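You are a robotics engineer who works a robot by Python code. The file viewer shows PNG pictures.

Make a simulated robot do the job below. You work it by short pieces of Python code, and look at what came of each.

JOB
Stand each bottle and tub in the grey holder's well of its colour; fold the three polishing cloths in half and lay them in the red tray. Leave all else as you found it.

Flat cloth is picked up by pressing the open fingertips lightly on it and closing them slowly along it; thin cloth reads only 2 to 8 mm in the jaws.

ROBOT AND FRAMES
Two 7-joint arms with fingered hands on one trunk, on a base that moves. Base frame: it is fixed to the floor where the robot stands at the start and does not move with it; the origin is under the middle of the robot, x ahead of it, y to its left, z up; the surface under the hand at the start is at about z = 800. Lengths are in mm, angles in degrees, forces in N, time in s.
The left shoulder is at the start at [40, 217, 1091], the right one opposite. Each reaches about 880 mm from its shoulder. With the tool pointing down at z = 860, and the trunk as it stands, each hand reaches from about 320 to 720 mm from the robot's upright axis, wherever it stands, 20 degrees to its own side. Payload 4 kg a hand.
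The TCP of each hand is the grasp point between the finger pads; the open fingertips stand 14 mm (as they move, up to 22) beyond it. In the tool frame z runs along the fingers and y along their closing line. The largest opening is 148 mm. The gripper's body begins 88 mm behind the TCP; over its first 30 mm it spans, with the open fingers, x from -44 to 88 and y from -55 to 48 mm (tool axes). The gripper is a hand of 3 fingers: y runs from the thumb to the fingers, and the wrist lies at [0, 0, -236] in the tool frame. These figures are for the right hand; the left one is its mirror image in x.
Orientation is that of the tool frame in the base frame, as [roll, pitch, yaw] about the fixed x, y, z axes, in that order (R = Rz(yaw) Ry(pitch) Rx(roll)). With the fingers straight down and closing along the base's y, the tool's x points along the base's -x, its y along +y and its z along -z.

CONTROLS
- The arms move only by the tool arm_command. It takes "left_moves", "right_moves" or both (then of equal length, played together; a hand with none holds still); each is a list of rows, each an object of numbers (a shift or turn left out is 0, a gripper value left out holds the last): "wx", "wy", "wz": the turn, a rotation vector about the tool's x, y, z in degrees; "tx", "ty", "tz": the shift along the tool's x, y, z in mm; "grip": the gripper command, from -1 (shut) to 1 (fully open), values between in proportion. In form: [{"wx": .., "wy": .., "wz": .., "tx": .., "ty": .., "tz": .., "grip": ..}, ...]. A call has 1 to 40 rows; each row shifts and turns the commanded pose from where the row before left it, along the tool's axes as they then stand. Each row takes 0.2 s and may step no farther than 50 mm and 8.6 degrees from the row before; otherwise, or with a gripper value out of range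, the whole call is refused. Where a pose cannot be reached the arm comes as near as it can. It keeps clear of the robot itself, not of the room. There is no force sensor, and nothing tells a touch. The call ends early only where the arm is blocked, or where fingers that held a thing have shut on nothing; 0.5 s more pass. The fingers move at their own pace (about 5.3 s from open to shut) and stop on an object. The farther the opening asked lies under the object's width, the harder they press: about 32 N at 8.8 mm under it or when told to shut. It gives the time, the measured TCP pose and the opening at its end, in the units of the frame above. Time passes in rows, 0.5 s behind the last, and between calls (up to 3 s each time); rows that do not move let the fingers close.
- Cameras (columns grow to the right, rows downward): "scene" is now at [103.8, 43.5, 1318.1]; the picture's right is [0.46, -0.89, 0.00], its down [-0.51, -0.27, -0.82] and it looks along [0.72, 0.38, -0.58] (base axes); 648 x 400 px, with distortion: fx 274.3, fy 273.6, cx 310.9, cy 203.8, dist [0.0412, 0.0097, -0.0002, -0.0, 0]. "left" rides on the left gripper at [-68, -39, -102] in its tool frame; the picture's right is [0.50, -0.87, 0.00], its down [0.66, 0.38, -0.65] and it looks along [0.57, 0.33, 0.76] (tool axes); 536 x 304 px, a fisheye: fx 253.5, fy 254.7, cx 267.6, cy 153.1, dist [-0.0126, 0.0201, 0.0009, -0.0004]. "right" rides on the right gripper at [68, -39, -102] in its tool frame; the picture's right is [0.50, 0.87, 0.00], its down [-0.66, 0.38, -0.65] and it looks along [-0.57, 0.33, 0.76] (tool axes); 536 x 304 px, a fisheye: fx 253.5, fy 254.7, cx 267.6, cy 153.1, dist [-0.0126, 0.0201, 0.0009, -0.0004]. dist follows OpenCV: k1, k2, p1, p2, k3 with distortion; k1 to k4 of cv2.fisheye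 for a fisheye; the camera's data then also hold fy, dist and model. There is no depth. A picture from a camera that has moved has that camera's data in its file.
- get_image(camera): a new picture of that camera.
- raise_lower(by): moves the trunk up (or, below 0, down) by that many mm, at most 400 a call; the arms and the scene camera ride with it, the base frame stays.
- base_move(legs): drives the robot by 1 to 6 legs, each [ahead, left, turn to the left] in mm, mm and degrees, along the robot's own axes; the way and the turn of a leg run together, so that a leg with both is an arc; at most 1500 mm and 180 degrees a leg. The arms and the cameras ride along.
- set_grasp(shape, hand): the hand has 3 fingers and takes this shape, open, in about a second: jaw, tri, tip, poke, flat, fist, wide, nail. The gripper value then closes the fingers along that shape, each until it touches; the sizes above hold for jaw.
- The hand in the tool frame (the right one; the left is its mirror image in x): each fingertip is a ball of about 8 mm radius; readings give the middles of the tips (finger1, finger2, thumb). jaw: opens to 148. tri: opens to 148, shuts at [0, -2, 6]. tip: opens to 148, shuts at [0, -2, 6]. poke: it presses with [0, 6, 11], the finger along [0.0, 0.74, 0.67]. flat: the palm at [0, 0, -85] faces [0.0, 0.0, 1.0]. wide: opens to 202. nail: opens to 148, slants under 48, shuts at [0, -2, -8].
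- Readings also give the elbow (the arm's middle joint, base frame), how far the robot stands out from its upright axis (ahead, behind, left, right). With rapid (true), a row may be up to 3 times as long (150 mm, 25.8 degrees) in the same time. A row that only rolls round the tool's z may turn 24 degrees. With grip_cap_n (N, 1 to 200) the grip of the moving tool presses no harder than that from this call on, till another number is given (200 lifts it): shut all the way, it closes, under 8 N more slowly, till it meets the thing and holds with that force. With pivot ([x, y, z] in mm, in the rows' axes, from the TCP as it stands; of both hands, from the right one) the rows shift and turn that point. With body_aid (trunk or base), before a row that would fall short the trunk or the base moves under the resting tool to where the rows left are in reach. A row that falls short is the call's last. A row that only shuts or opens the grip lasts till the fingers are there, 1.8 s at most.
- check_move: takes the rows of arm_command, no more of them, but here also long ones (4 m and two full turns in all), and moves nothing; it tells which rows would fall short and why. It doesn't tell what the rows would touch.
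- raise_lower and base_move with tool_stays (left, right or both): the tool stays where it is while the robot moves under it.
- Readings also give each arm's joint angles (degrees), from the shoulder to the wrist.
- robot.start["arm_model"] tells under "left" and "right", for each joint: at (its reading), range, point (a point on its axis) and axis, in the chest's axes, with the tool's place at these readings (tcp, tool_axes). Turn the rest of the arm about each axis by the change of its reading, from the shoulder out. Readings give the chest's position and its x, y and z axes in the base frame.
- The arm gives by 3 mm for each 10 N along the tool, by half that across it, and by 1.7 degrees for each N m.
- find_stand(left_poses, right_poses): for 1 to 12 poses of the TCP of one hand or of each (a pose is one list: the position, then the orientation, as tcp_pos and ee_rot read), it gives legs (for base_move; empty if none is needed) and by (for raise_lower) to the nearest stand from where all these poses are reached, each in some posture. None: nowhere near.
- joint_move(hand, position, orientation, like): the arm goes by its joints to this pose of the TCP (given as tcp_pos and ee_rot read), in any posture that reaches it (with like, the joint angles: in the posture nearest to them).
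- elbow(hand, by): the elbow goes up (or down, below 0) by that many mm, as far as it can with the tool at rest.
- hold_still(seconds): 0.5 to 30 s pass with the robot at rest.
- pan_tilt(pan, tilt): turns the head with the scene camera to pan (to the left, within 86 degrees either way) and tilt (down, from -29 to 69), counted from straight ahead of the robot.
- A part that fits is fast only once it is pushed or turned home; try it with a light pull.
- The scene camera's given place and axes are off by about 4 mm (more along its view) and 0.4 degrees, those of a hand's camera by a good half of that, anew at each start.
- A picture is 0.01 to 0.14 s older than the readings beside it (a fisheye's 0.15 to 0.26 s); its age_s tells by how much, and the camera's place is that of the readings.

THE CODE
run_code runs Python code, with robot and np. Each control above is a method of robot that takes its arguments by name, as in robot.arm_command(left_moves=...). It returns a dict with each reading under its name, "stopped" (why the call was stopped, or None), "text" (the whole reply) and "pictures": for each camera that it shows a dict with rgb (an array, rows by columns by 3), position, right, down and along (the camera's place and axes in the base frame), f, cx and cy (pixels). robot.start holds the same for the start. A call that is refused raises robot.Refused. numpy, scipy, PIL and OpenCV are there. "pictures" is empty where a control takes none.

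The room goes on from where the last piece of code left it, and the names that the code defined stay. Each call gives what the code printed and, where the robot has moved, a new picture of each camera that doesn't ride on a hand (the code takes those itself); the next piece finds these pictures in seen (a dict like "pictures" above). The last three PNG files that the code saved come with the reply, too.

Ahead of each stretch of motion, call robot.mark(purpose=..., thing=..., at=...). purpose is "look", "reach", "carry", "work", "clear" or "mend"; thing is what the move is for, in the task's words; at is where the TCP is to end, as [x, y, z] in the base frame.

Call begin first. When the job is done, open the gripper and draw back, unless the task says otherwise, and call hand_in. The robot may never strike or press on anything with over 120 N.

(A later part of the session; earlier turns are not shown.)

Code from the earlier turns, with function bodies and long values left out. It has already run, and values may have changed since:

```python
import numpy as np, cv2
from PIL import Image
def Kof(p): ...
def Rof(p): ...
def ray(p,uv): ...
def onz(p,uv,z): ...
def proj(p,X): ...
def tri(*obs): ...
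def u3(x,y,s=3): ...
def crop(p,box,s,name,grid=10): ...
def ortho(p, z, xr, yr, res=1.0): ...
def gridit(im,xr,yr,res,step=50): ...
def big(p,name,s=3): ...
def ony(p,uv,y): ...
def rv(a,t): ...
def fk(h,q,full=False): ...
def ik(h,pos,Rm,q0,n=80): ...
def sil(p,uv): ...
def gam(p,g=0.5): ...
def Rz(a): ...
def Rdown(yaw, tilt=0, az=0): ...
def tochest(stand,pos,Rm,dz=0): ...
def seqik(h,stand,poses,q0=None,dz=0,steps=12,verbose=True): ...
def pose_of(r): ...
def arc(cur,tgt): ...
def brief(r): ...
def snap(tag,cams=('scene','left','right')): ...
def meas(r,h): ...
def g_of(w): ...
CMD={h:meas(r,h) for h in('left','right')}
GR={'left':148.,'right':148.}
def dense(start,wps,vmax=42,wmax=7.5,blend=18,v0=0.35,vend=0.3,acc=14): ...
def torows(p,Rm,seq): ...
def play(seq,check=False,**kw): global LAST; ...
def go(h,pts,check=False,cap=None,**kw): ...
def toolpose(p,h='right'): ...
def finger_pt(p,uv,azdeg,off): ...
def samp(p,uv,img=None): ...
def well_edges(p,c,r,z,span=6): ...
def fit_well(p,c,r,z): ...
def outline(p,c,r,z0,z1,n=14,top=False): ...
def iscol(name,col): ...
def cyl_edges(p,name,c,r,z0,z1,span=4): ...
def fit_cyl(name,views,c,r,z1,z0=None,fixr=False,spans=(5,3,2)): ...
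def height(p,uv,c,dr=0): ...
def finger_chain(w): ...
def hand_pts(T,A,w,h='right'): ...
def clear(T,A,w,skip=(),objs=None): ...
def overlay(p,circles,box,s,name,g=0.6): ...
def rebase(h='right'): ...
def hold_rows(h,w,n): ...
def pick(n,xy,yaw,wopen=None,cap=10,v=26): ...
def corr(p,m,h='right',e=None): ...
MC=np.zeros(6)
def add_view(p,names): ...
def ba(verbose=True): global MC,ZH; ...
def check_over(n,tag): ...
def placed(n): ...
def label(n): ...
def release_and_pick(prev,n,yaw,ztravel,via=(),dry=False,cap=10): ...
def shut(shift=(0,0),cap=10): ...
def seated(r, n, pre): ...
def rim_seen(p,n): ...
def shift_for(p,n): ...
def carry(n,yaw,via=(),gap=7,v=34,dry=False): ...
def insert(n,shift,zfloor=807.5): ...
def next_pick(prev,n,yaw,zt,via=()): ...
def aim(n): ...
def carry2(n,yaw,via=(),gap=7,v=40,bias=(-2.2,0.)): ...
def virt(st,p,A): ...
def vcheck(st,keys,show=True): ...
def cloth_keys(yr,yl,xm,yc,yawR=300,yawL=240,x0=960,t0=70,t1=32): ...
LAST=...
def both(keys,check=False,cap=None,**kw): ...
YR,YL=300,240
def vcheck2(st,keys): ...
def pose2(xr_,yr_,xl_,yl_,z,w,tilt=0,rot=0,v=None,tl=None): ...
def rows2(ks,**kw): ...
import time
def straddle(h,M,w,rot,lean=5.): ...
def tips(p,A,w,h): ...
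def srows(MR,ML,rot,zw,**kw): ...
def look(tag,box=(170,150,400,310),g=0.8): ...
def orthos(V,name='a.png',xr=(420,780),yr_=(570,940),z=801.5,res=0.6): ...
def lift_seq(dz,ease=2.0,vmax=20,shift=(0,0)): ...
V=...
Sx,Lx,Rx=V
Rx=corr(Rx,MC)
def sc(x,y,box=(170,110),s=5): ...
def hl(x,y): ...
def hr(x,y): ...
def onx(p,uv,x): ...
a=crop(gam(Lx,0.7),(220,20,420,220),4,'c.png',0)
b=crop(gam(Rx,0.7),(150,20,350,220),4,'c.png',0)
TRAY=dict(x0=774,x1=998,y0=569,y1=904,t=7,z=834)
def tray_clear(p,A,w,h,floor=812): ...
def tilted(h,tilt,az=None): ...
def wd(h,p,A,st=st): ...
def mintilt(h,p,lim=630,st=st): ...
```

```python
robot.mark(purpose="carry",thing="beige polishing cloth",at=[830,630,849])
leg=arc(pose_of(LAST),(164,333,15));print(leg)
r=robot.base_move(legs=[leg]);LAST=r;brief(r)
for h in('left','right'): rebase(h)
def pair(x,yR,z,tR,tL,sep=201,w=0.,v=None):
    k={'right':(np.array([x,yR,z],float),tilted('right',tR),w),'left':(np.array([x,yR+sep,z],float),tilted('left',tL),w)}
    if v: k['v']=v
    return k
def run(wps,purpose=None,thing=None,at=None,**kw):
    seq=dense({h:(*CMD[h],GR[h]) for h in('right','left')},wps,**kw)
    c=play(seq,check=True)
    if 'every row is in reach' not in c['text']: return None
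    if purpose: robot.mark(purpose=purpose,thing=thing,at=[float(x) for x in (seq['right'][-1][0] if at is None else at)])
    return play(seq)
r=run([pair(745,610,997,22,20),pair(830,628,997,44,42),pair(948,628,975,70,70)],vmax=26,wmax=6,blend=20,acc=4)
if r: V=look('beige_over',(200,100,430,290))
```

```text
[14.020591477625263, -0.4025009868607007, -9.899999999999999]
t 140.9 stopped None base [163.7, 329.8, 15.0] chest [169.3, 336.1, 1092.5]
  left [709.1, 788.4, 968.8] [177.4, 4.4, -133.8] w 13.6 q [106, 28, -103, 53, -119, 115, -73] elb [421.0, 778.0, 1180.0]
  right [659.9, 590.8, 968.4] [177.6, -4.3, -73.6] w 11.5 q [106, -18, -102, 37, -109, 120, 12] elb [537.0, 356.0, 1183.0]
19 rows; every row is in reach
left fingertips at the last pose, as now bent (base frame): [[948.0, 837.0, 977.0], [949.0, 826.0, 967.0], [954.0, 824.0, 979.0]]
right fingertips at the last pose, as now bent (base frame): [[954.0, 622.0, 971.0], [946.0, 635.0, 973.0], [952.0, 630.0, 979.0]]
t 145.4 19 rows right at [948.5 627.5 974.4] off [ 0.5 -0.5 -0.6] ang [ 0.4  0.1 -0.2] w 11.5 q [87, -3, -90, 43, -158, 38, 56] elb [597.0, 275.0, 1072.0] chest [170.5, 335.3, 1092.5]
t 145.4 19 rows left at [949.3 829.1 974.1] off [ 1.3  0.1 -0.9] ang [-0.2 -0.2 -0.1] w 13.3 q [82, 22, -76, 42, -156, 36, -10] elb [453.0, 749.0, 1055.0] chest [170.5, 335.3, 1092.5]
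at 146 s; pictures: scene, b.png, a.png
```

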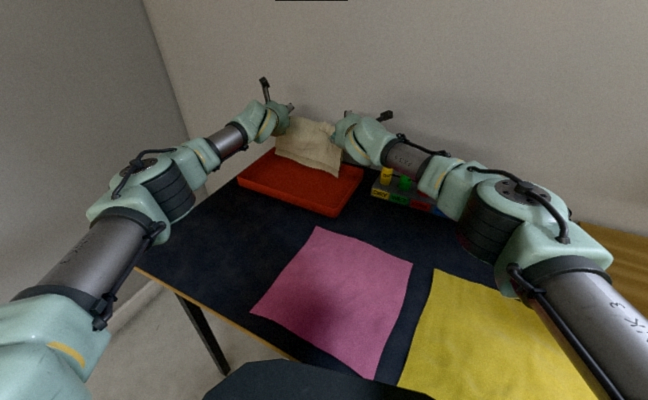

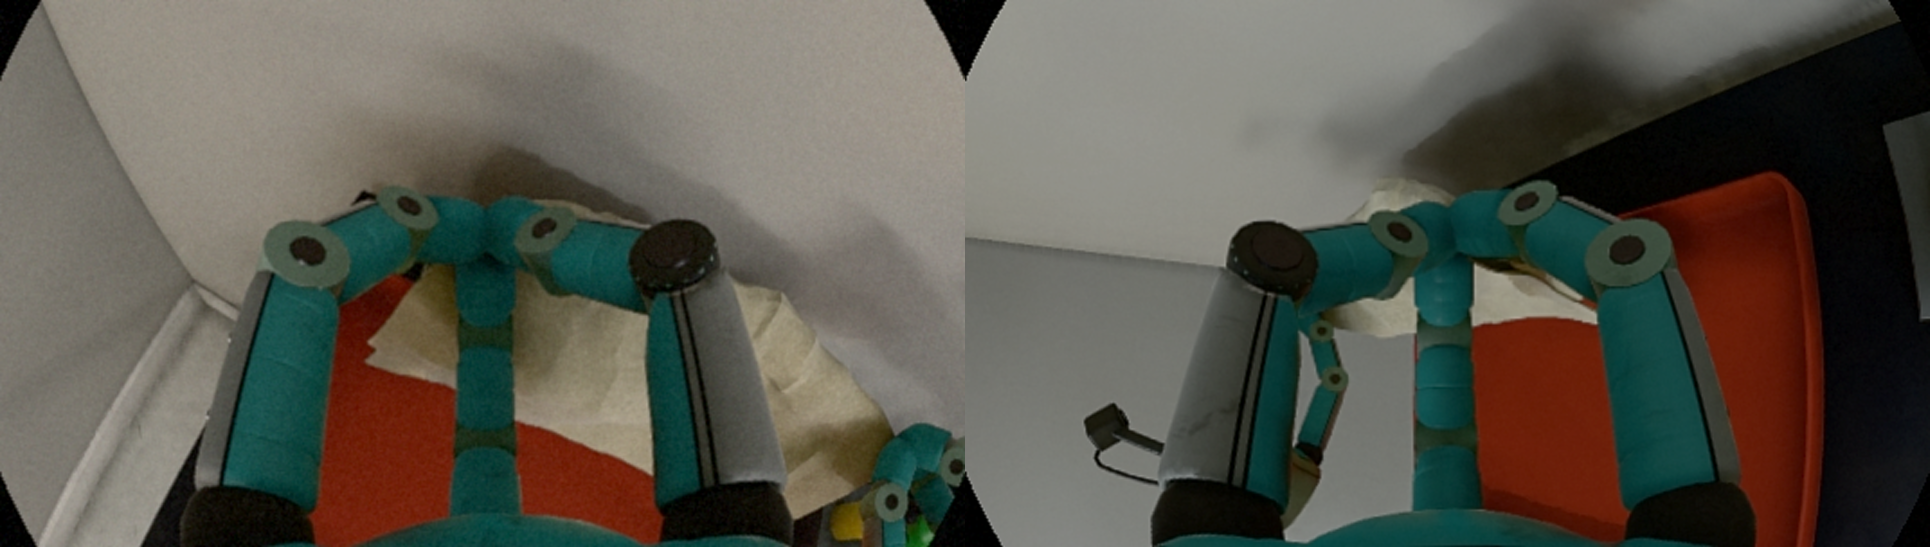

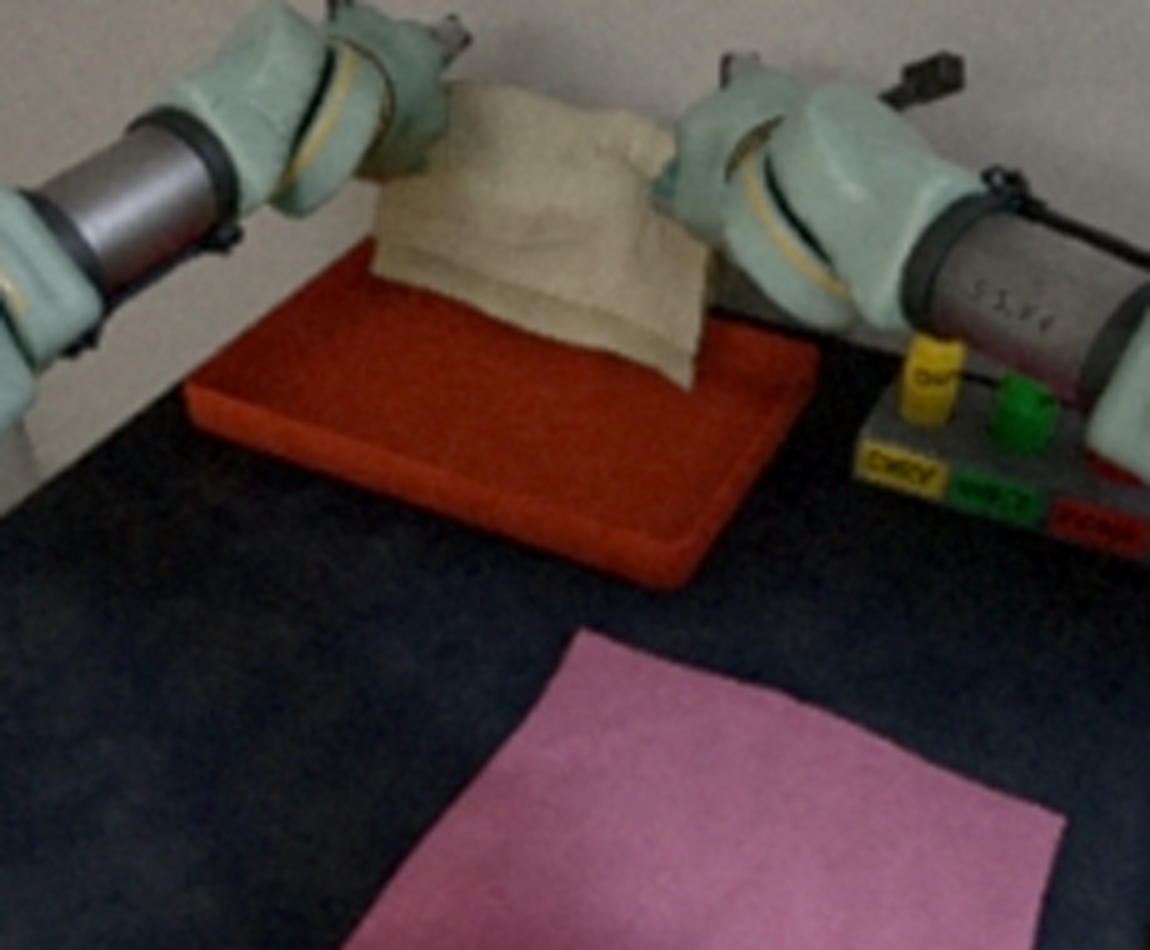

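```python
Sx,Lx,Rx=V;Rx=corr(Rx,MC);B=(200,100)
print('left low corner',tri((Sx,sc(371,272,B)),(Lx,hl(365,360))),'left upper',tri((Sx,sc(377,243,B)),(Lx,hl(367,343))))
print('right corner',tri((Sx,sc(691,391,B)),(Rx,hr(1605,326))))
print('edge',[onx(Sx,sc(*uv,B),960).tolist() for uv in [(371,272),(450,300),(540,337),(620,357),(691,391)]],[onx(Sx,sc(*uv,B),960).tolist() for uv in [(377,243),(540,310),(690,350)]])
print('edge L',[onx(Lx,hl(*uv),960).tolist() for uv in [(365,360),(450,388),(540,428),(650,472)]])
print('edge R',[onx(Rx,hr(*uv),960).tolist() for uv in [(1345,330),(1410,334),(1520,320),(1595,323)]])
print('tray corners',onz(Sx,sc(186,382,B),833).round(),onz(Sx,sc(680,548,B),833).round(),onz(Sx,sc(818,348,B),833).round(),onz(Rx,hr(1778,172),833).round())
```

```text
left low corner (array([943.1, 869. , 834.9]), [[0.2, -0.0], [-0.7, 0.1]]) left upper (array([947.5, 867.1, 855.1]), [[-0.3, 0.0], [1.2, -0.2]])
right corner (array([929.4, 645.5, 841.2]), [[-5.2, -6.7], [27.8, 2.9]])
edge [[960.0, 882.0, 823.0], [960.0, 818.0, 818.0], [960.0, 749.0, 808.0], [960.0, 689.0, 810.0], [960.0, 638.0, 799.0]] [[960.0, 875.0, 847.0], [960.0, 749.0, 830.0], [960.0, 641.0, 830.0]]
edge L [[960.0, 880.0, 773.0], [960.0, 818.0, 803.0], [960.0, 755.0, 802.0], [960.0, 668.0, 800.0]]
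edge R [[960.0, 1089.0, 839.0], [960.0, 1105.0, 734.0], [960.0, 867.0, 735.0], [960.0, 862.0, 620.0]]
tray corners [782. 899. 833.] [779. 570. 833.] [995. 568. 833.] [994. 571. 833.]
at 146 s; pictures: none, as the robot has not moved
```

```python
st=tuple(pose_of(LAST))
def laykey(x,yR,z,sep=201,lim=631,v=None,extra=0):
    return pair(x,yR,z,min(76,mintilt('right',(x,yR,z),lim,st)+extra),min(76,mintilt('left',(x,yR+sep,z),lim,st)+extra),sep,0.,v)
wps=[laykey(957,628,957,lim=636),laykey(935,629,928,extra=1),laykey(900,630,893,extra=2),laykey(860,631,864,extra=1),laykey(822,632,854)]
seq=dense({h:(*CMD[h],0.) for h in('right','left')},wps,vmax=15,wmax=5,blend=6,acc=3)
print([min(tray_clear(p,A,10,h) for p,A,_ in seq[h]) for h in seq],[int(max(wd(h,p,A,st) for p,A,_ in seq[h])) for h in seq])
r=run(wps,vmax=15,wmax=5,blend=6,acc=3)
if r: V=look('beige_laid',(200,100,430,290))
```

```text
[12.0, 8.8] [633, 633]
17 rows; every row is in reach
left fingertips at the last pose, as now bent (base frame): [[822.0, 839.0, 854.0], [817.0, 830.0, 848.0], [830.0, 829.0, 853.0]]
right fingertips at the last pose, as now bent (base frame): [[826.0, 625.0, 851.0], [819.0, 639.0, 852.0], [828.0, 635.0, 856.0]]
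t 153.0 17 rows right at [822.8 632.  853.6] off [ 0.8  0.  -0.4] ang [ 0.3  0.  -0.1] w 11.5 q [88, -10, -96, 44, -131, 70, 29] elb [577.0, 316.0, 1079.0] chest [170.2, 335.6, 1092.5]
t 153.0 17 rows left at [822.4 833.2 853.4] off [ 0.4  0.2 -0.6] ang [ 0.1 -0.1 -0.2] w 12.9 q [87, 25, -88, 43, -127, 77, -46] elb [443.0, 766.0, 1077.0] chest [170.2, 335.6, 1092.5]
at 153 s; pictures: scene, b.png, a.png
```

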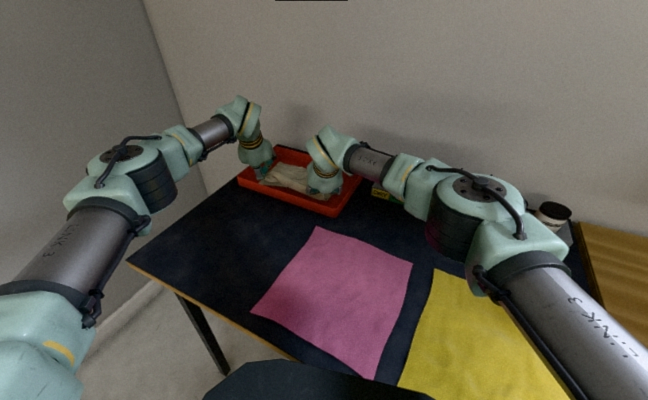

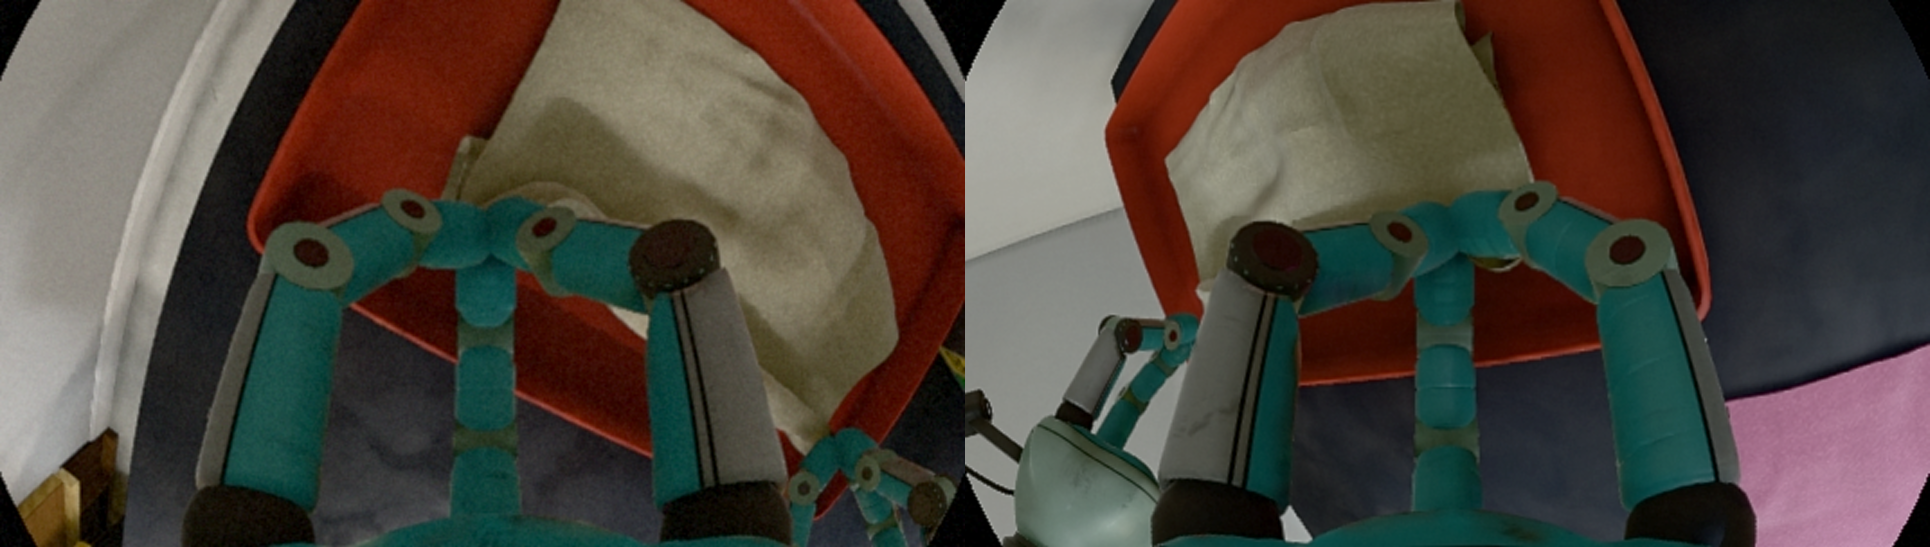

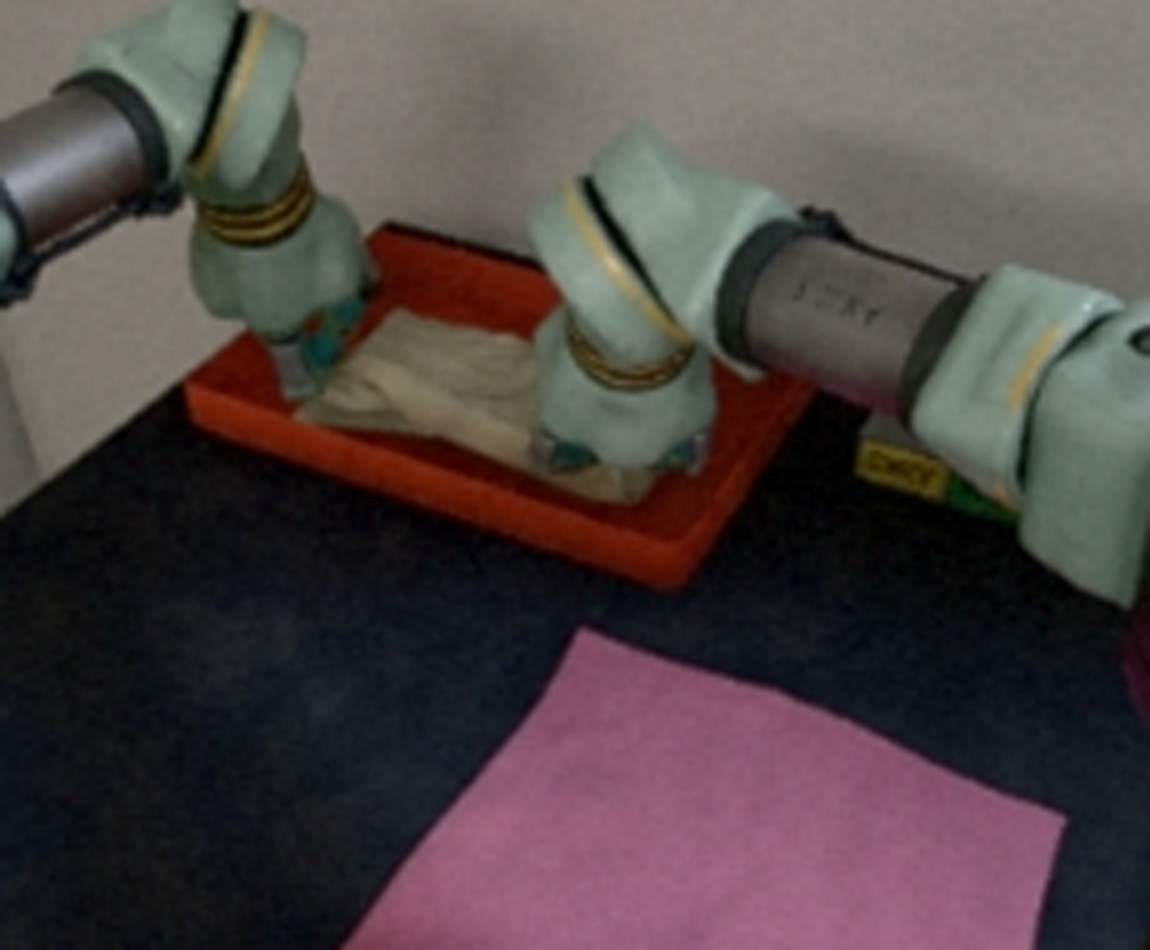

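```python
def trayview(V,name='a.png',z=808): return orthos(V,name,xr=(760,1010),yr_=(560,920),z=z,res=0.57)
trayview(V)
a=crop(gam(V[1],0.7),(200,0,520,270),3,'c.png',0);b=crop(gam(V[2],0.7),(60,0,380,270),3,'c.png',0)
Image.fromarray(np.hstack([a,b])).save('c.png')
```

```text
at 153 s; pictures: a.png, c.png
```

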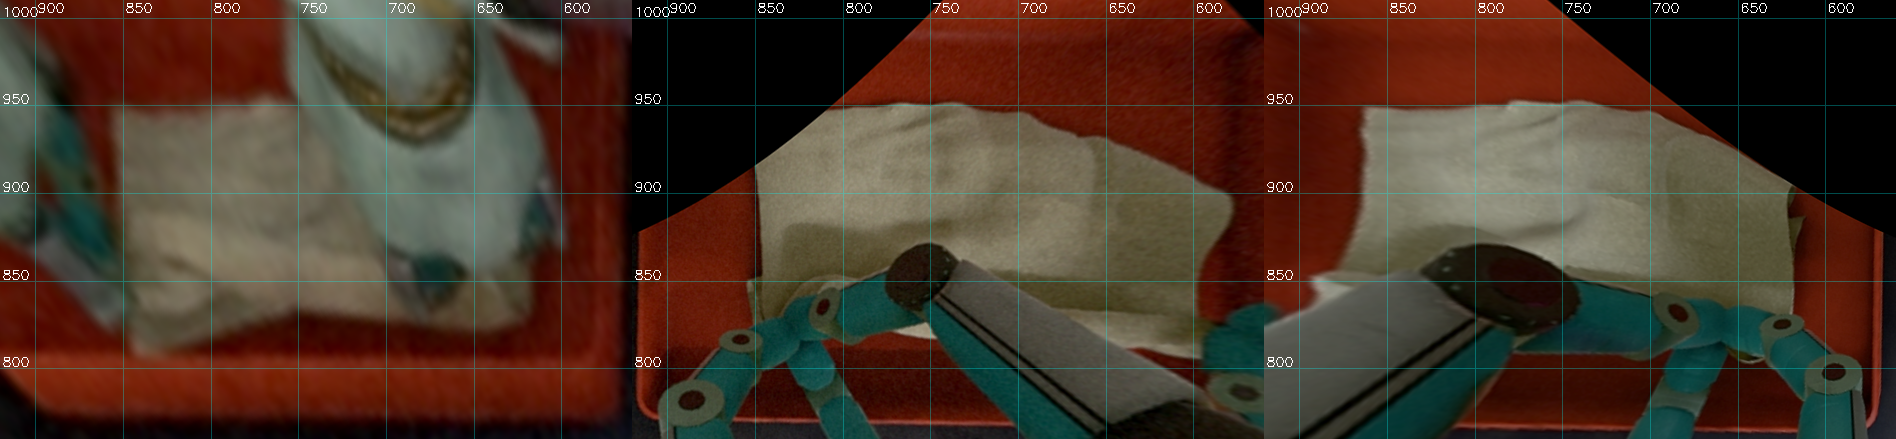

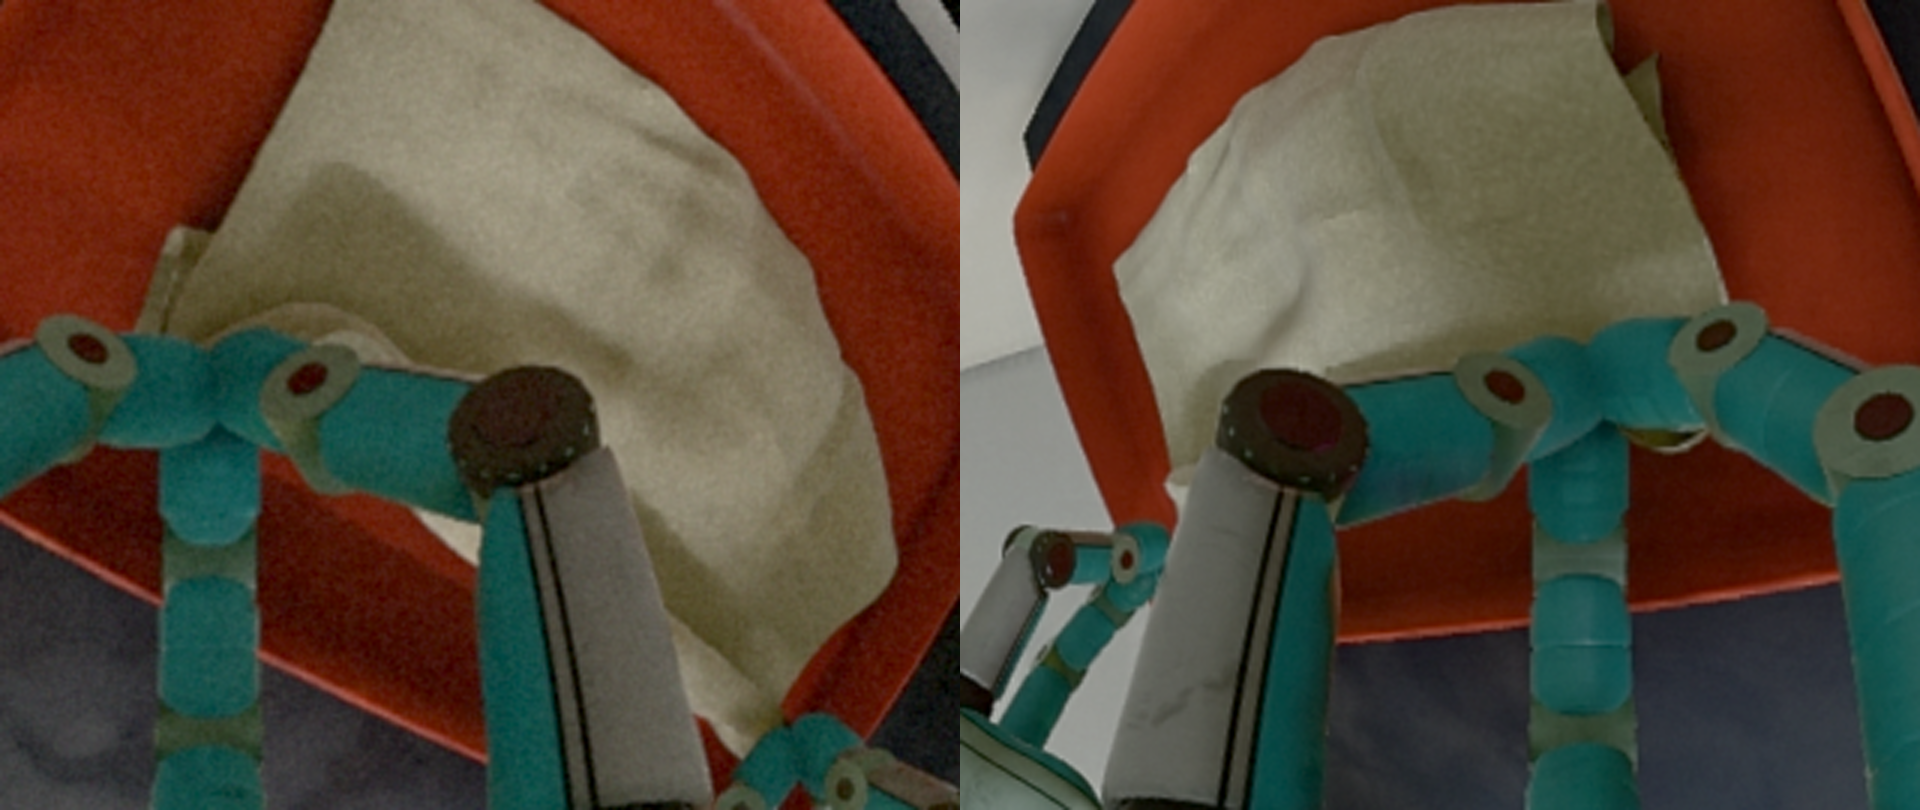

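```python
def simlay(rows,M=240,seed=0,floor=805.,T_extra=0.7,release=True,lenrange=(118,146),mu_r=(0.25,1.0),ret=False):
    """2D chains of 3 or 4 links hanging from the pinch; rows: (x,z) of the TCP every 0.2 s"""
    rng=np.random.default_rng(seed);out=[]
    for N in (3,4):
        m=M//2;L=rng.uniform(*lenrange,m)/1000;l=(L/N)[:,None];mu=rng.uniform(*mu_r,m)[:,None];drag=rng.uniform(0.5,4,m)[:,None,None]
        lean=np.radians(rng.uniform(-3,12,m));tau=rng.uniform(0.05,0.12,m)[:,None];kc=(9.81/(rng.uniform(0.02,0.15,m)[:,None]*l));kb=rng.uniform(0,0.5,m)[:,None,None]*9.81/l[:,:,None]*0.3
        rows_=np.array(rows,float)/1000;dt=0.001;fl=floor/1000
        P=np.zeros((m,N+1,2));P[:,:,0]=rows_[0,0];P[:,:,1]=rows_[0,1]-np.arange(N+1)*l;Vv=np.zeros_like(P);H=np.tile(rows_[0],(m,1));HV=np.zeros_like(H)
        fx=np.zeros((m,N+1));fx[:,-1]=-9.81*np.tan(lean);fx[:,-2]=9.81*np.tan(lean)*0.7
        t0=1.2;T=t0+0.2*(len(rows)-1)+T_extra;tt=np.arange(len(rows))*0.2+t0
        for t in np.arange(0,T+(0.6 if release else 0),dt):
            aim=np.array([np.interp(t,tt,rows_[:,0]),np.interp(t,tt,rows_[:,1])]);HV+=dt*((aim-H)/tau**2-2*HV/tau);H=H+dt*HV
            D=P[:,1:]-P[:,:-1];d=np.linalg.norm(D,axis=2);u=D/np.maximum(d,1e-6)[:,:,None];rel=((Vv[:,1:]-Vv[:,:-1])*u).sum(2)
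            f=np.where(d>l,1e5*(d-l)+120*rel,kc*(d-l)+15*rel);F=np.zeros_like(P);F[:,:-1]+=f[:,:,None]*u;F[:,1:]-=f[:,:,None]*u
            B=(P[:,:-2]-2*P[:,1:-1]+P[:,2:])*kb;F[:,1:-1]+=B;F[:,:-2]-=B/2;F[:,2:]-=B/2
            F[:,:,1]-=9.81;F[:,:,0]+=fx*(P[:,-1:,1]>fl+0.001);F-=(drag if t>t0-0.1 else 12)*Vv
            Vv+=dt*F;pen=np.maximum(0,(fl-P[:,:,1])/dt-Vv[:,:,1]);Vv[:,:,1]+=pen;Vv[:,:,0]-=np.sign(Vv[:,:,0])*np.minimum(np.abs(Vv[:,:,0]),mu*pen)
            hit=(P[:,:,0]>0.989)&(P[:,:,1]<0.834);Vv[:,:,0]=np.where(hit,np.minimum(Vv[:,:,0],0),Vv[:,:,0])
            if t<T: Vv[:,0]=HV
            P+=dt*Vv
            if t<T: P[:,0]=H
        dx=np.diff(P[:,:,0],axis=1);out.append(np.c_[(dx>0.4*l).all(1),dx.sum(1)/L,P[:,-1,0]*1000,P[:,0,0]*1000,L*1000,np.degrees(lean),mu[:,0]])
    o=np.vstack(out)
    if ret: return o
    ok=o[:,0]>0;return f"ok {ok.mean():.2f} ext {np.median(o[:,1]):.2f} far {np.median(o[:,2]):.0f} near {np.median(o[:,3]):.0f}"
def poly(pts,step):
    pts=np.array(pts,float);s=np.r_[0,np.cumsum(np.linalg.norm(np.diff(pts,axis=0),axis=1))];n=int(np.ceil(s[-1]/step));si=np.linspace(0,s[-1],n+1)
    return np.c_[np.interp(si,s,pts[:,0]),np.interp(si,s,pts[:,1])]
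t=time.time()
print('as done',simlay(poly([(957,957),(935,928),(900,893),(860,864),(822,854)],13)),time.time()-t)
print('45 fast',simlay(poly([(957,957),(935,928),(900,893),(860,864),(822,854)],48)))
arcp=[(957,950),(920,938),(880,918),(845,888),(818,854)]
print('arc slow',simlay(poly(arcp,13)));print('arc fast',simlay(poly(arcp,48)))
arcp=[(957,930),(920,925),(880,910),(845,885),(818,854)]
print('low arc slow',simlay(poly([(957,957)]+arcp,13)));print('low arc fast',simlay([(957,957)]+[(957,930)]+list(poly(arcp,48))[1:]))
print('swing',simlay([(860,975),(908,972),(955,958),(925,920),(880,895),(840,868),(818,854)]))
print('rapid back',simlay([(957,953),(850,880),(818,854)]))
print('rapid swing',simlay([(850,975),(960,965),(860,885),(818,854)]))
```

```text
as done ok 0.96 ext 1.00 far 931 near 799 1.3046326637268066
45 fast ok 0.98 ext 1.00 far 930 near 798
arc slow ok 0.76 ext 1.00 far 919 near 791
arc fast ok 0.80 ext 1.00 far 924 near 795
low arc slow ok 0.95 ext 1.00 far 925 near 793
low arc fast ok 0.85 ext 1.00 far 921 near 794
swing ok 1.00 ext 1.00 far 929 near 796
rapid back ok 0.95 ext 1.00 far 926 near 795
rapid swing ok 0.67 ext 0.99 far 915 near 793
at 153 s; pictures: none, as the robot has not moved
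```

```python
import inspect
def simlay(rows,M=300,seed=0,floor=805.,T_extra=0.7,lenrange=(118,146),mu_r=(0.15,0.7),lean_r=(5,25),kbmax=1.0,ret=False):
    rng=np.random.default_rng(seed);out=[]
    for N in (3,4):
        m=M//2;L=rng.uniform(*lenrange,m)/1000;l=(L/N)[:,None];mu=rng.uniform(*mu_r,m)[:,None];drag=rng.uniform(0.5,4,m)[:,None,None]
        lean=np.radians(rng.uniform(*lean_r,m));tau=rng.uniform(0.05,0.12,m)[:,None];kc=(9.81/(rng.uniform(0.01,0.12,m)[:,None]*l));kb=rng.uniform(0,kbmax,m)[:,None,None]*9.81/l[:,:,None]*0.5
        rows_=np.array(rows,float)/1000;dt=0.001;fl=floor/1000
        P=np.zeros((m,N+1,2));P[:,:,0]=rows_[0,0];P[:,:,1]=rows_[0,1]-np.arange(N+1)*l;Vv=np.zeros_like(P);H=np.tile(rows_[0],(m,1));HV=np.zeros_like(H)
        fx=np.zeros((m,N+1));fx[:,-1]=-9.81*np.tan(lean)*(1+kb[:,0,0]*l[:,0]/9.81);fx[:,-2]=-fx[:,-1]*1.0
        t0=1.2;T=t0+0.2*(len(rows)-1)+T_extra;tt=np.arange(len(rows))*0.2+t0
        for t in np.arange(0,T+0.6,dt):
            aim=np.array([np.interp(t,tt,rows_[:,0]),np.interp(t,tt,rows_[:,1])]);HV+=dt*((aim-H)/tau**2-2*HV/tau);H=H+dt*HV
            D=P[:,1:]-P[:,:-1];d=np.linalg.norm(D,axis=2);u=D/np.maximum(d,1e-6)[:,:,None];rel=((Vv[:,1:]-Vv[:,:-1])*u).sum(2)
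            f=np.where(d>l,1e5*(d-l)+120*rel,kc*(d-l)+15*rel);F=np.zeros_like(P);F[:,:-1]+=f[:,:,None]*u;F[:,1:]-=f[:,:,None]*u
            B=(P[:,:-2]-2*P[:,1:-1]+P[:,2:])*kb;F[:,1:-1]+=B;F[:,:-2]-=B/2;F[:,2:]-=B/2
            F[:,:,1]-=9.81;F[:,:,0]+=fx*(P[:,-2:-1,1]>fl+0.015);F-=(drag if t>t0-0.1 else 12)*Vv
            Vv+=dt*F;pen=np.maximum(0,(fl-P[:,:,1])/dt-Vv[:,:,1]);Vv[:,:,1]+=pen;Vv[:,:,0]-=np.sign(Vv[:,:,0])*np.minimum(np.abs(Vv[:,:,0]),mu*pen)
            hit=(P[:,:,0]>0.989)&(P[:,:,1]<0.834);Vv[:,:,0]=np.where(hit,np.minimum(Vv[:,:,0],0),Vv[:,:,0])
            if t<T: Vv[:,0]=HV
            P+=dt*Vv
            if t<T: P[:,0]=H
        dx=np.diff(P[:,:,0],axis=1);out.append(np.c_[(dx>0.4*l).all(1),dx.sum(1)/L,P[:,-1,0]*1000,P[:,0,0]*1000,L*1000,np.degrees(lean),mu[:,0],np.full(m,N)])
    o=np.vstack(out)
    if ret: return o
    ok=o[:,0]>0;return f"ok {ok.mean():.2f} (lean<15: {ok[o[:,5]<15].mean():.2f}; mu>.4: {ok[o[:,6]>.4].mean():.2f}; short {ok[o[:,4]<130].mean():.2f}) ext {np.median(o[:,1]):.2f} far {np.median(o[:,2]):.0f} near {np.median(o[:,3]):.0f}"
C={'as done':poly([(957,957),(935,928),(900,893),(860,864),(822,854)],13),
'45 fast':poly([(957,957),(935,928),(900,893),(860,864),(822,854)],48),
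'low arc slow':poly([(957,957),(957,930),(920,925),(880,910),(845,885),(818,854)],13),
'lower arc slow':poly([(957,957),(957,915),(920,912),(880,902),(845,882),(818,854)],13),
'swing':[(860,975),(908,972),(955,958),(925,920),(880,895),(840,868),(818,854)],
'swing low':[(860,965),(908,958),(955,943),(915,915),(870,892),(835,865),(818,854)],
'swing steep':[(860,985),(908,982),(955,968),(945,920),(910,885),(865,865),(818,854)],
'rapid back':[(957,953),(850,880),(818,854)],
'rapid swing 80':[(880,975),(960,955),(900,895),(835,862),(818,854)],
'rapid swing 100':[(860,975),(960,945),(880,880),(818,854)],
'rapid swing 130':[(830,985),(960,945),(860,870),(818,854)],
'rapid swing steep':[(850,985),(965,935),(900,865),(818,854)],
}
for k,v in C.items(): print(k,simlay(v))
```

```text
as done ok 0.20 (lean<15: 0.31; mu>.4: 0.35; short 0.21) ext 0.50 far 862 near 798
45 fast ok 0.42 (lean<15: 0.58; mu>.4: 0.62; short 0.55) ext 0.50 far 870 near 797
low arc slow ok 0.60 (lean<15: 0.69; mu>.4: 0.84; short 0.57) ext 0.99 far 914 near 788
lower arc slow ok 0.44 (lean<15: 0.54; mu>.4: 0.72; short 0.57) ext 0.50 far 866 near 792
swing ok 0.80 (lean<15: 0.92; mu>.4: 0.96; short 0.82) ext 0.99 far 922 near 794
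swing low ok 0.69 (lean<15: 0.76; mu>.4: 0.86; short 0.91) ext 0.99 far 915 near 793
swing steep ok 0.57 (lean<15: 0.71; mu>.4: 0.76; short 0.67) ext 0.99 far 911 near 794
rapid back ok 0.81 (lean<15: 0.87; mu>.4: 0.99; short 0.86) ext 1.00 far 919 near 790
rapid swing 80 ok 0.51 (lean<15: 0.55; mu>.4: 0.62; short 0.85) ext 0.98 far 906 near 792
rapid swing 100 ok 0.28 (lean<15: 0.31; mu>.4: 0.39; short 0.61) ext 0.50 far 860 near 792
rapid swing 130 ok 0.27 (lean<15: 0.29; mu>.4: 0.34; short 0.56) ext 0.50 far 860 near 792
rapid swing steep ok 0.08 (lean<15: 0.10; mu>.4: 0.12; short 0.19) ext 0.35 far 847 near 793
at 153 s; pictures: none, as the robot has not moved
```

```python
def simbatch(paths,M=120,seed=0,floor=805.,lenrange=(118,146),mu_r=(0.15,0.7),lean_r=(5,25),kbmax=1.0):
    paths=np.array(paths,float)/1000;K,n,_=paths.shape;rng=np.random.default_rng(seed);tot=np.zeros(K)
    for N in (3,4):
        m0=M//2;rep=lambda a:np.tile(a,(K,)+(1,)*(a.ndim-1));m=m0*K
        L=rep(rng.uniform(*lenrange,m0)/1000);l=(L/N)[:,None];mu=rep(rng.uniform(*mu_r,m0))[:,None];drag=rep(rng.uniform(0.5,4,m0))[:,None]
        lean=np.radians(rep(rng.uniform(*lean_r,m0)));tau=rep(rng.uniform(0.05,0.13,m0))[:,None];kc=9.81/(rep(rng.uniform(0.01,0.12,m0))[:,None]*l);kb=rep(rng.uniform(0,kbmax,m0))[:,None]*9.81/l*0.5
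        dt=0.0015;fl=floor/1000;R_=np.repeat(paths,m0,0)
        X=np.tile(R_[:,0,:1],(1,N+1));Z=R_[:,0,1:]-np.arange(N+1)*l;VX=np.zeros_like(X);VZ=np.zeros_like(X);H=R_[:,0].copy();HV=np.zeros_like(H)
        fx=np.zeros((m,N+1));fx[:,-1]=-9.81*np.tan(lean)*(1+kb[:,0]*l[:,0]/9.81);fx[:,-2]=-fx[:,-1]
        t0=0.6;T=t0+0.2*(n-1)+0.5
        for t in np.arange(0,T+0.45,dt):
            s=np.clip((t-t0)/0.2,0,n-1-1e-9);i=int(s);aim=R_[:,i]+(R_[:,i+1]-R_[:,i])*(s-i);HV+=dt*((aim-H)/tau**2-2*HV/tau);H+=dt*HV
            DX=np.diff(X,axis=1);DZ=np.diff(Z,axis=1);d=np.hypot(DX,DZ)+1e-9;ux=DX/d;uz=DZ/d;rel=np.diff(VX,axis=1)*ux+np.diff(VZ,axis=1)*uz
            f=np.where(d>l,5e4*(d-l)+90*rel,kc*(d-l)+15*rel)
            for Q,VQ,u,g in ((X,VX,ux,fx*(Z[:,-2:-1]>fl+0.015)),(Z,VZ,uz,-9.81)):
                F=np.zeros_like(X)+g;F[:,:-1]+=f*u;F[:,1:]-=f*u;B=(Q[:,:-2]-2*Q[:,1:-1]+Q[:,2:])*kb;F[:,1:-1]+=B;F[:,:-2]-=B/2;F[:,2:]-=B/2
                VQ+=dt*(F-(drag if t>t0-0.05 else 18)*VQ)
            pen=np.maximum(0,(fl-Z)/dt-VZ);VZ+=pen;VX-=np.sign(VX)*np.minimum(np.abs(VX),mu*pen);VX[(X>0.989)&(Z<0.834)&(VX>0)]=0
            if t<T: VX[:,0]=HV[:,0];VZ[:,0]=HV[:,1]
            X+=dt*VX;Z+=dt*VZ
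        tot+=(np.diff(X,axis=1)>0.4*l).all(1).reshape(K,m0).mean(1)/2
    return tot
def fixp(p,lim):
    p=p.copy();p[-1]=(818,854)
    for _ in range(30):
        p[:,0]=np.minimum(p[:,0],957);p[:,1]=np.maximum(p[:,1],854);p[0,1]=max(p[0,1],958)
        for i in range(len(p)-1):
            d=p[i+1]-p[i];n=np.linalg.norm(d)
            if n>lim:
                e=d*(1-lim/n)
                if i==len(p)-2: p[i]+=e
                else: p[i]+=e/2;p[i+1]-=e/2
    return p
def opt(p,lim,it=7,K=28):
    rng=np.random.default_rng(1);p=fixp(np.array(p,float),lim);sg=10
    for k in range(it):
        c=[p]+[fixp(p+rng.normal(0,sg,p.shape),lim) for _ in range(K-1)];s=simbatch(c,M=80,seed=k);o=np.argsort(-s)[:5];p=fixp(np.mean([c[i] for i in o],0),lim);sg*=0.85
    print(lim,p.round().astype(int).tolist(),simbatch([p],M=600,seed=99),simbatch([p],M=600,seed=98,mu_r=(0.3,1),lean_r=(-3,15)));return p
t=time.time()
PA=opt([(860,975),(908,972),(955,958),(925,920),(880,895),(840,868),(818,854)],49);print(time.time()-t)
PB=opt([(900,975),(957,960),(880,910),(830,868),(818,854)],110);print(time.time()-t)
PC=opt([(957,958),(870,905),(828,866),(818,854)],120);print(time.time()-t)
```

```text
49 [[870, 980], [913, 970], [954, 954], [918, 921], [878, 897], [846, 874], [818, 854]] [0.78833333] [0.99166667]
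12.374479532241821
110 [[902, 968], [957, 979], [882, 918], [841, 855], [818, 854]] [0.9] [0.99333333]
22.861249685287476
120 [[956, 966], [868, 898], [837, 858], [818, 854]] [0.88833333] [0.99833333]
32.58643126487732
at 153 s; pictures: none, as the robot has not moved
```

```python
for p in ([(957,962),(880,905),(838,864),(818,854)],[(957,965),(875,905),(835,862),(818,854)],[(957,958),(880,905),(835,865),(818,854)],[(957,958),(890,912),(835,866),(818,854)]):
    print(p,simbatch([p],M=600,seed=99))
r=run([laykey(860,631,930,extra=3),laykey(915,629,985,extra=3),laykey(954,628,975,lim=636)],"mend","beige polishing cloth",vmax=24,wmax=6,blend=15,acc=4)
if r:
    V=look('beige_over2',(240,100,380,220));
    crop(gam(V[0],0.8),(255,105,365,200),12,'a.png',0)
    a=crop(gam(V[1],0.7),(180,90,520,300),3,'c.png',0);b=crop(gam(V[2],0.7),(130,60,470,270),3,'c.png',0)
    Image.fromarray(np.hstack([a,b])).save('c.png')
```

```text
[(957, 962), (880, 905), (838, 864), (818, 854)] [0.85666667]
[(957, 965), (875, 905), (835, 862), (818, 854)] [0.86666667]
[(957, 958), (880, 905), (835, 865), (818, 854)] [0.85166667]
[(957, 958), (890, 912), (835, 866), (818, 854)] [0.82833333]
15 rows; every row is in reach
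left fingertips at the last pose, as now bent (base frame): [[954.0, 835.0, 976.0], [954.0, 827.0, 967.0], [960.0, 825.0, 979.0]]
right fingertips at the last pose, as now bent (base frame): [[960.0, 622.0, 972.0], [952.0, 635.0, 973.0], [958.0, 630.0, 980.0]]
t 157.1 15 rows right at [953.8 628.1 974.8] off [-0.2  0.1 -0.2] ang [ 0.1 -0.  -0.2] w 11.5 q [87, -4, -89, 39, -154, 37, 50] elb [593.0, 284.0, 1074.0] chest [170.5, 335.3, 1092.5]
t 157.1 15 rows left at [953.8 829.1 975.4] off [-0.2  0.1  0.4] ang [0.1 0.  0.2] w 12.9 q [84, 20, -78, 38, -152, 35, -13] elb [460.0, 739.0, 1062.0] chest [170.5, 335.3, 1092.5]
at 157 s; pictures: scene, b.png, a.png
```

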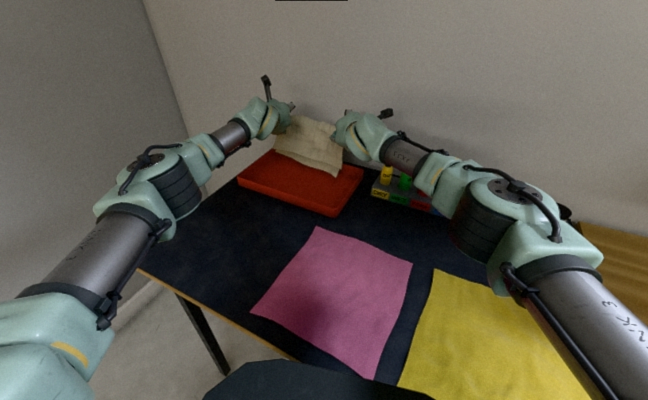

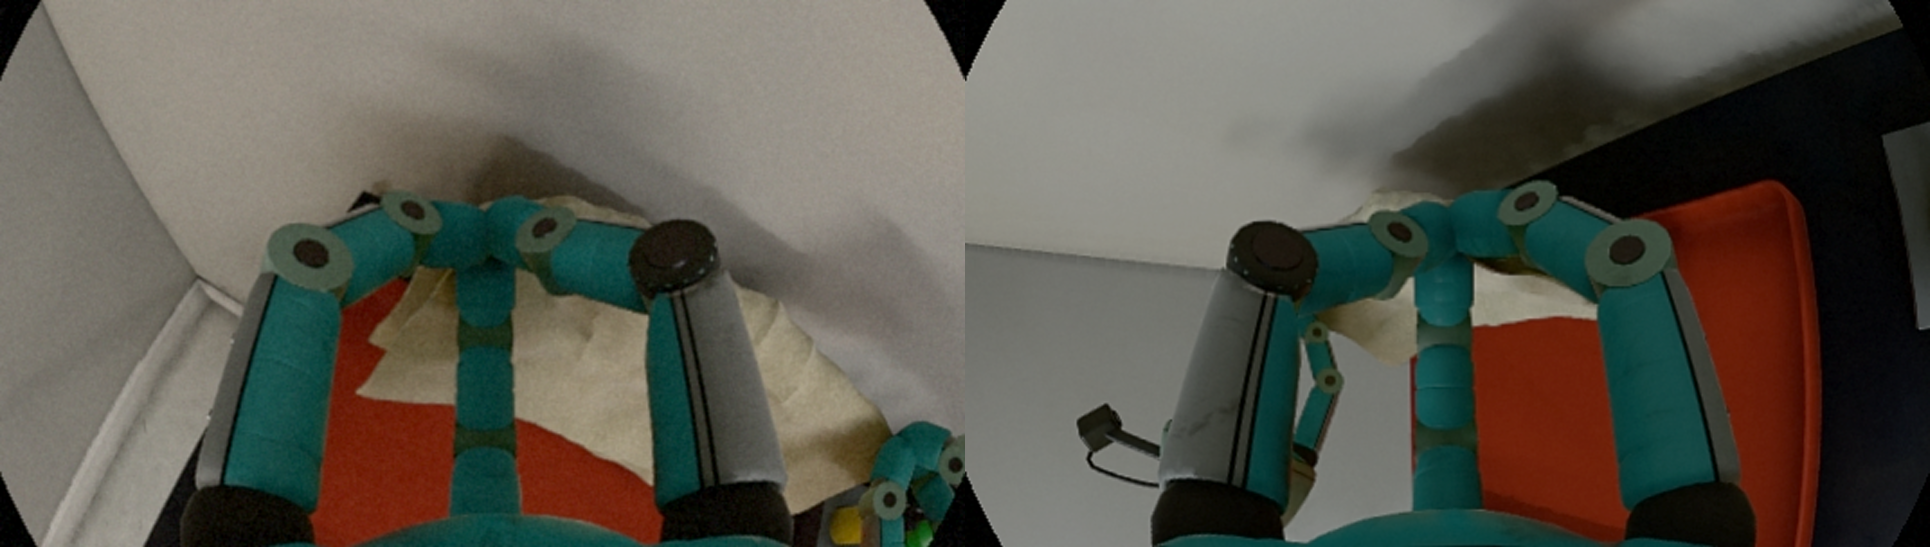

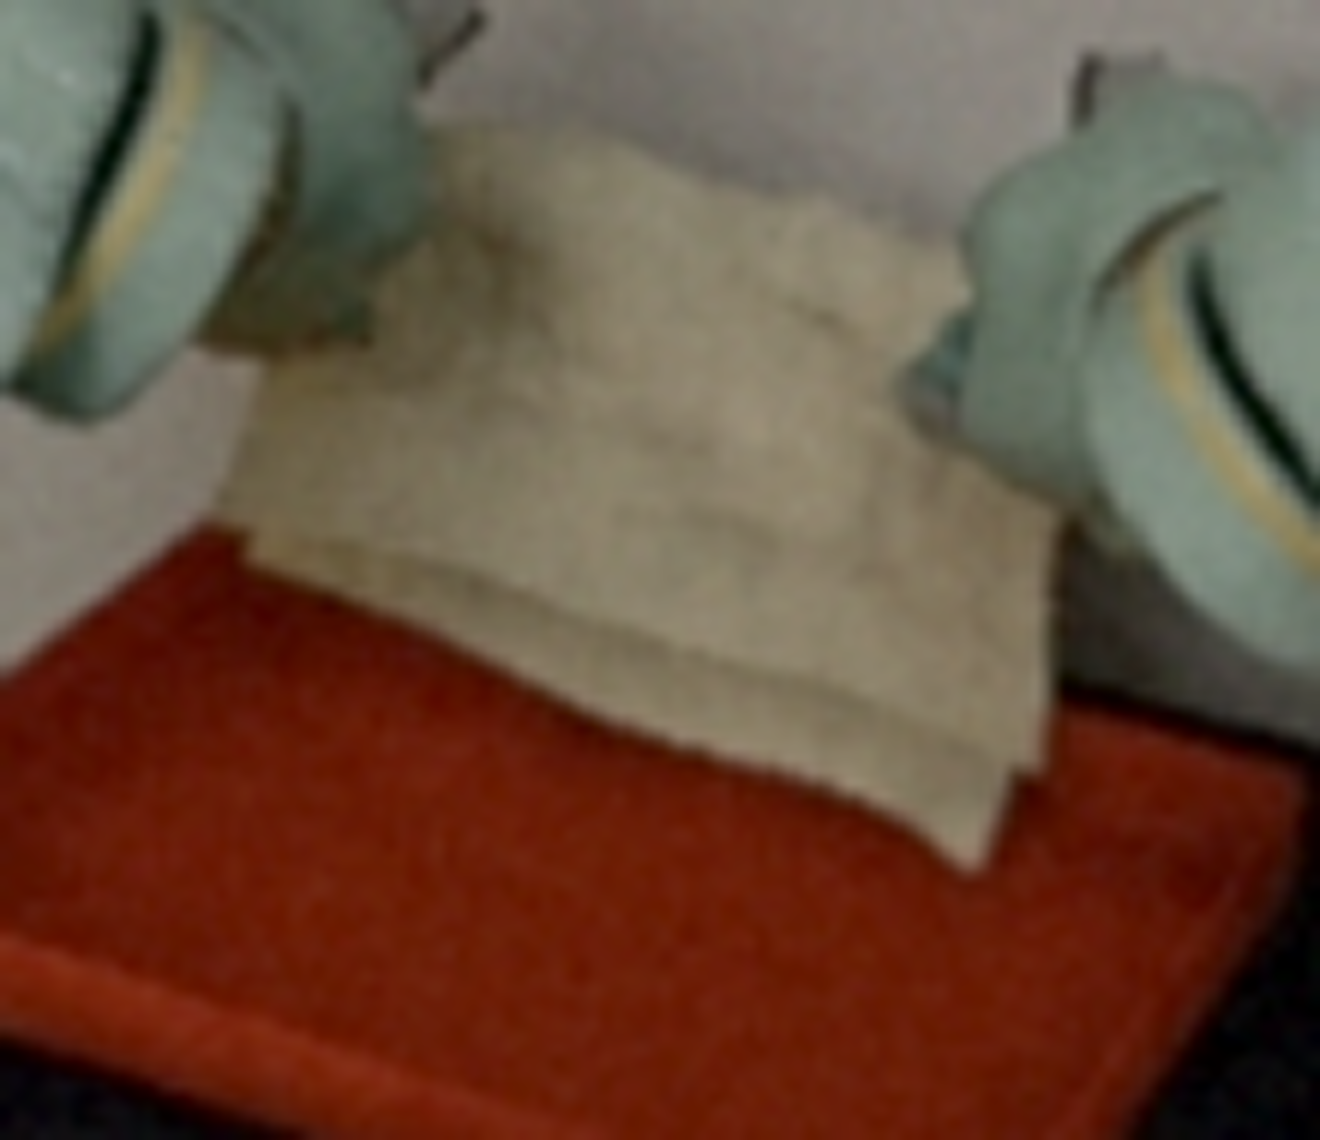

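```python
Sx,Lx,Rx=V;Rx=corr(Rx,MC);B=(255,105)
print('near left',tri((Sx,sc(213,520,B,12)),(Lx,hl(355,395))),'far left',tri((Sx,sc(243,562,B,12)),(Lx,hl(368,341))))
print('near left w/ right cam',tri((Sx,sc(213,520,B,12)),(Lx,hl(355,395)),(Rx,hr(1412,367))))
# near layer's edge: intersect the scene rays with the left camera's silhouette
eL=[(355,395),(400,402),(450,406),(520,420),(560,437),(600,457),(648,480)]
eS=[(213,520),(300,535),(430,560),(560,610),(700,660),(850,700),(960,740),(1045,778)]
eS2=[(243,562),(430,630),(600,720),(760,770),(880,810),(978,875)]
def match(eS,e2,p2,f2):
    out=[];e2=np.array(e2,float);s=np.linspace(0,len(e2)-1,120);dense2=np.c_[np.interp(s,range(len(e2)),e2[:,0]),np.interp(s,range(len(e2)),e2[:,1])]
    for uv in eS:
        c=[tri((Sx,sc(*uv,B,12)),(p2,f2(*q))) for q in dense2];k=int(np.argmin([np.abs(x[1]).sum() for x in c]));out.append((c[k][0].round().tolist(),round(float(np.abs(c[k][1]).sum()),1)))
    return out
print('near edge via L',match(eS,eL,Lx,hl))
print('far edge via L',match(eS2,eL,Lx,hl))
eR=[(1412,367),(1475,328),(1520,320),(1560,317),(1597,320)]
print('near edge via R',match(eS,eR,Rx,hr))
print('far edge via R',match(eS2,eR,Rx,hr))
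```

```text
near left (array([919.6, 857.5, 872.5]), [[-0.3, 0.0], [1.1, -0.1]]) far left (array([955.2, 872.5, 838. ]), [[0.2, -0.0], [-0.6, 0.1]])
near left w/ right cam (array([920.2, 857.6, 866.5]), [[-0.0, 1.6], [1.9, 0.7], [-3.6, -1.4]])
near edge via L [([920.0, 856.0, 873.0], 0.1), ([928.0, 834.0, 870.0], 0.5), ([940.0, 800.0, 865.0], 0.6), ([947.0, 765.0, 855.0], 0.1), ([944.0, 721.0, 854.0], 0.4), ([950.0, 686.0, 844.0], 11.4), ([962.0, 667.0, 824.0], 25.0), ([970.0, 651.0, 807.0], 33.7)]
far edge via L [([924.0, 852.0, 859.0], 0.4), ([945.0, 805.0, 840.0], 0.0), ([958.0, 759.0, 816.0], 0.1), ([955.0, 708.0, 817.0], 0.3), ([954.0, 673.0, 813.0], 3.0), ([965.0, 653.0, 787.0], 11.8)]
near edge via R [([919.0, 854.0, 868.0], 6.3), ([920.0, 828.0, 875.0], 0.3), ([932.0, 796.0, 871.0], 0.2), ([945.0, 764.0, 857.0], 0.1), ([947.0, 722.0, 852.0], 0.1), ([942.0, 676.0, 855.0], 0.1), ([939.0, 652.0, 862.0], 18.1), ([936.0, 635.0, 867.0], 38.0)]
far edge via R [([920.0, 848.0, 862.0], 0.0), ([945.0, 805.0, 839.0], 0.0), ([950.0, 755.0, 822.0], 0.0), ([945.0, 703.0, 823.0], 0.1), ([941.0, 674.0, 832.0], 16.4), ([937.0, 654.0, 834.0], 40.4)]
at 157 s; pictures: none, as the robot has not moved
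```

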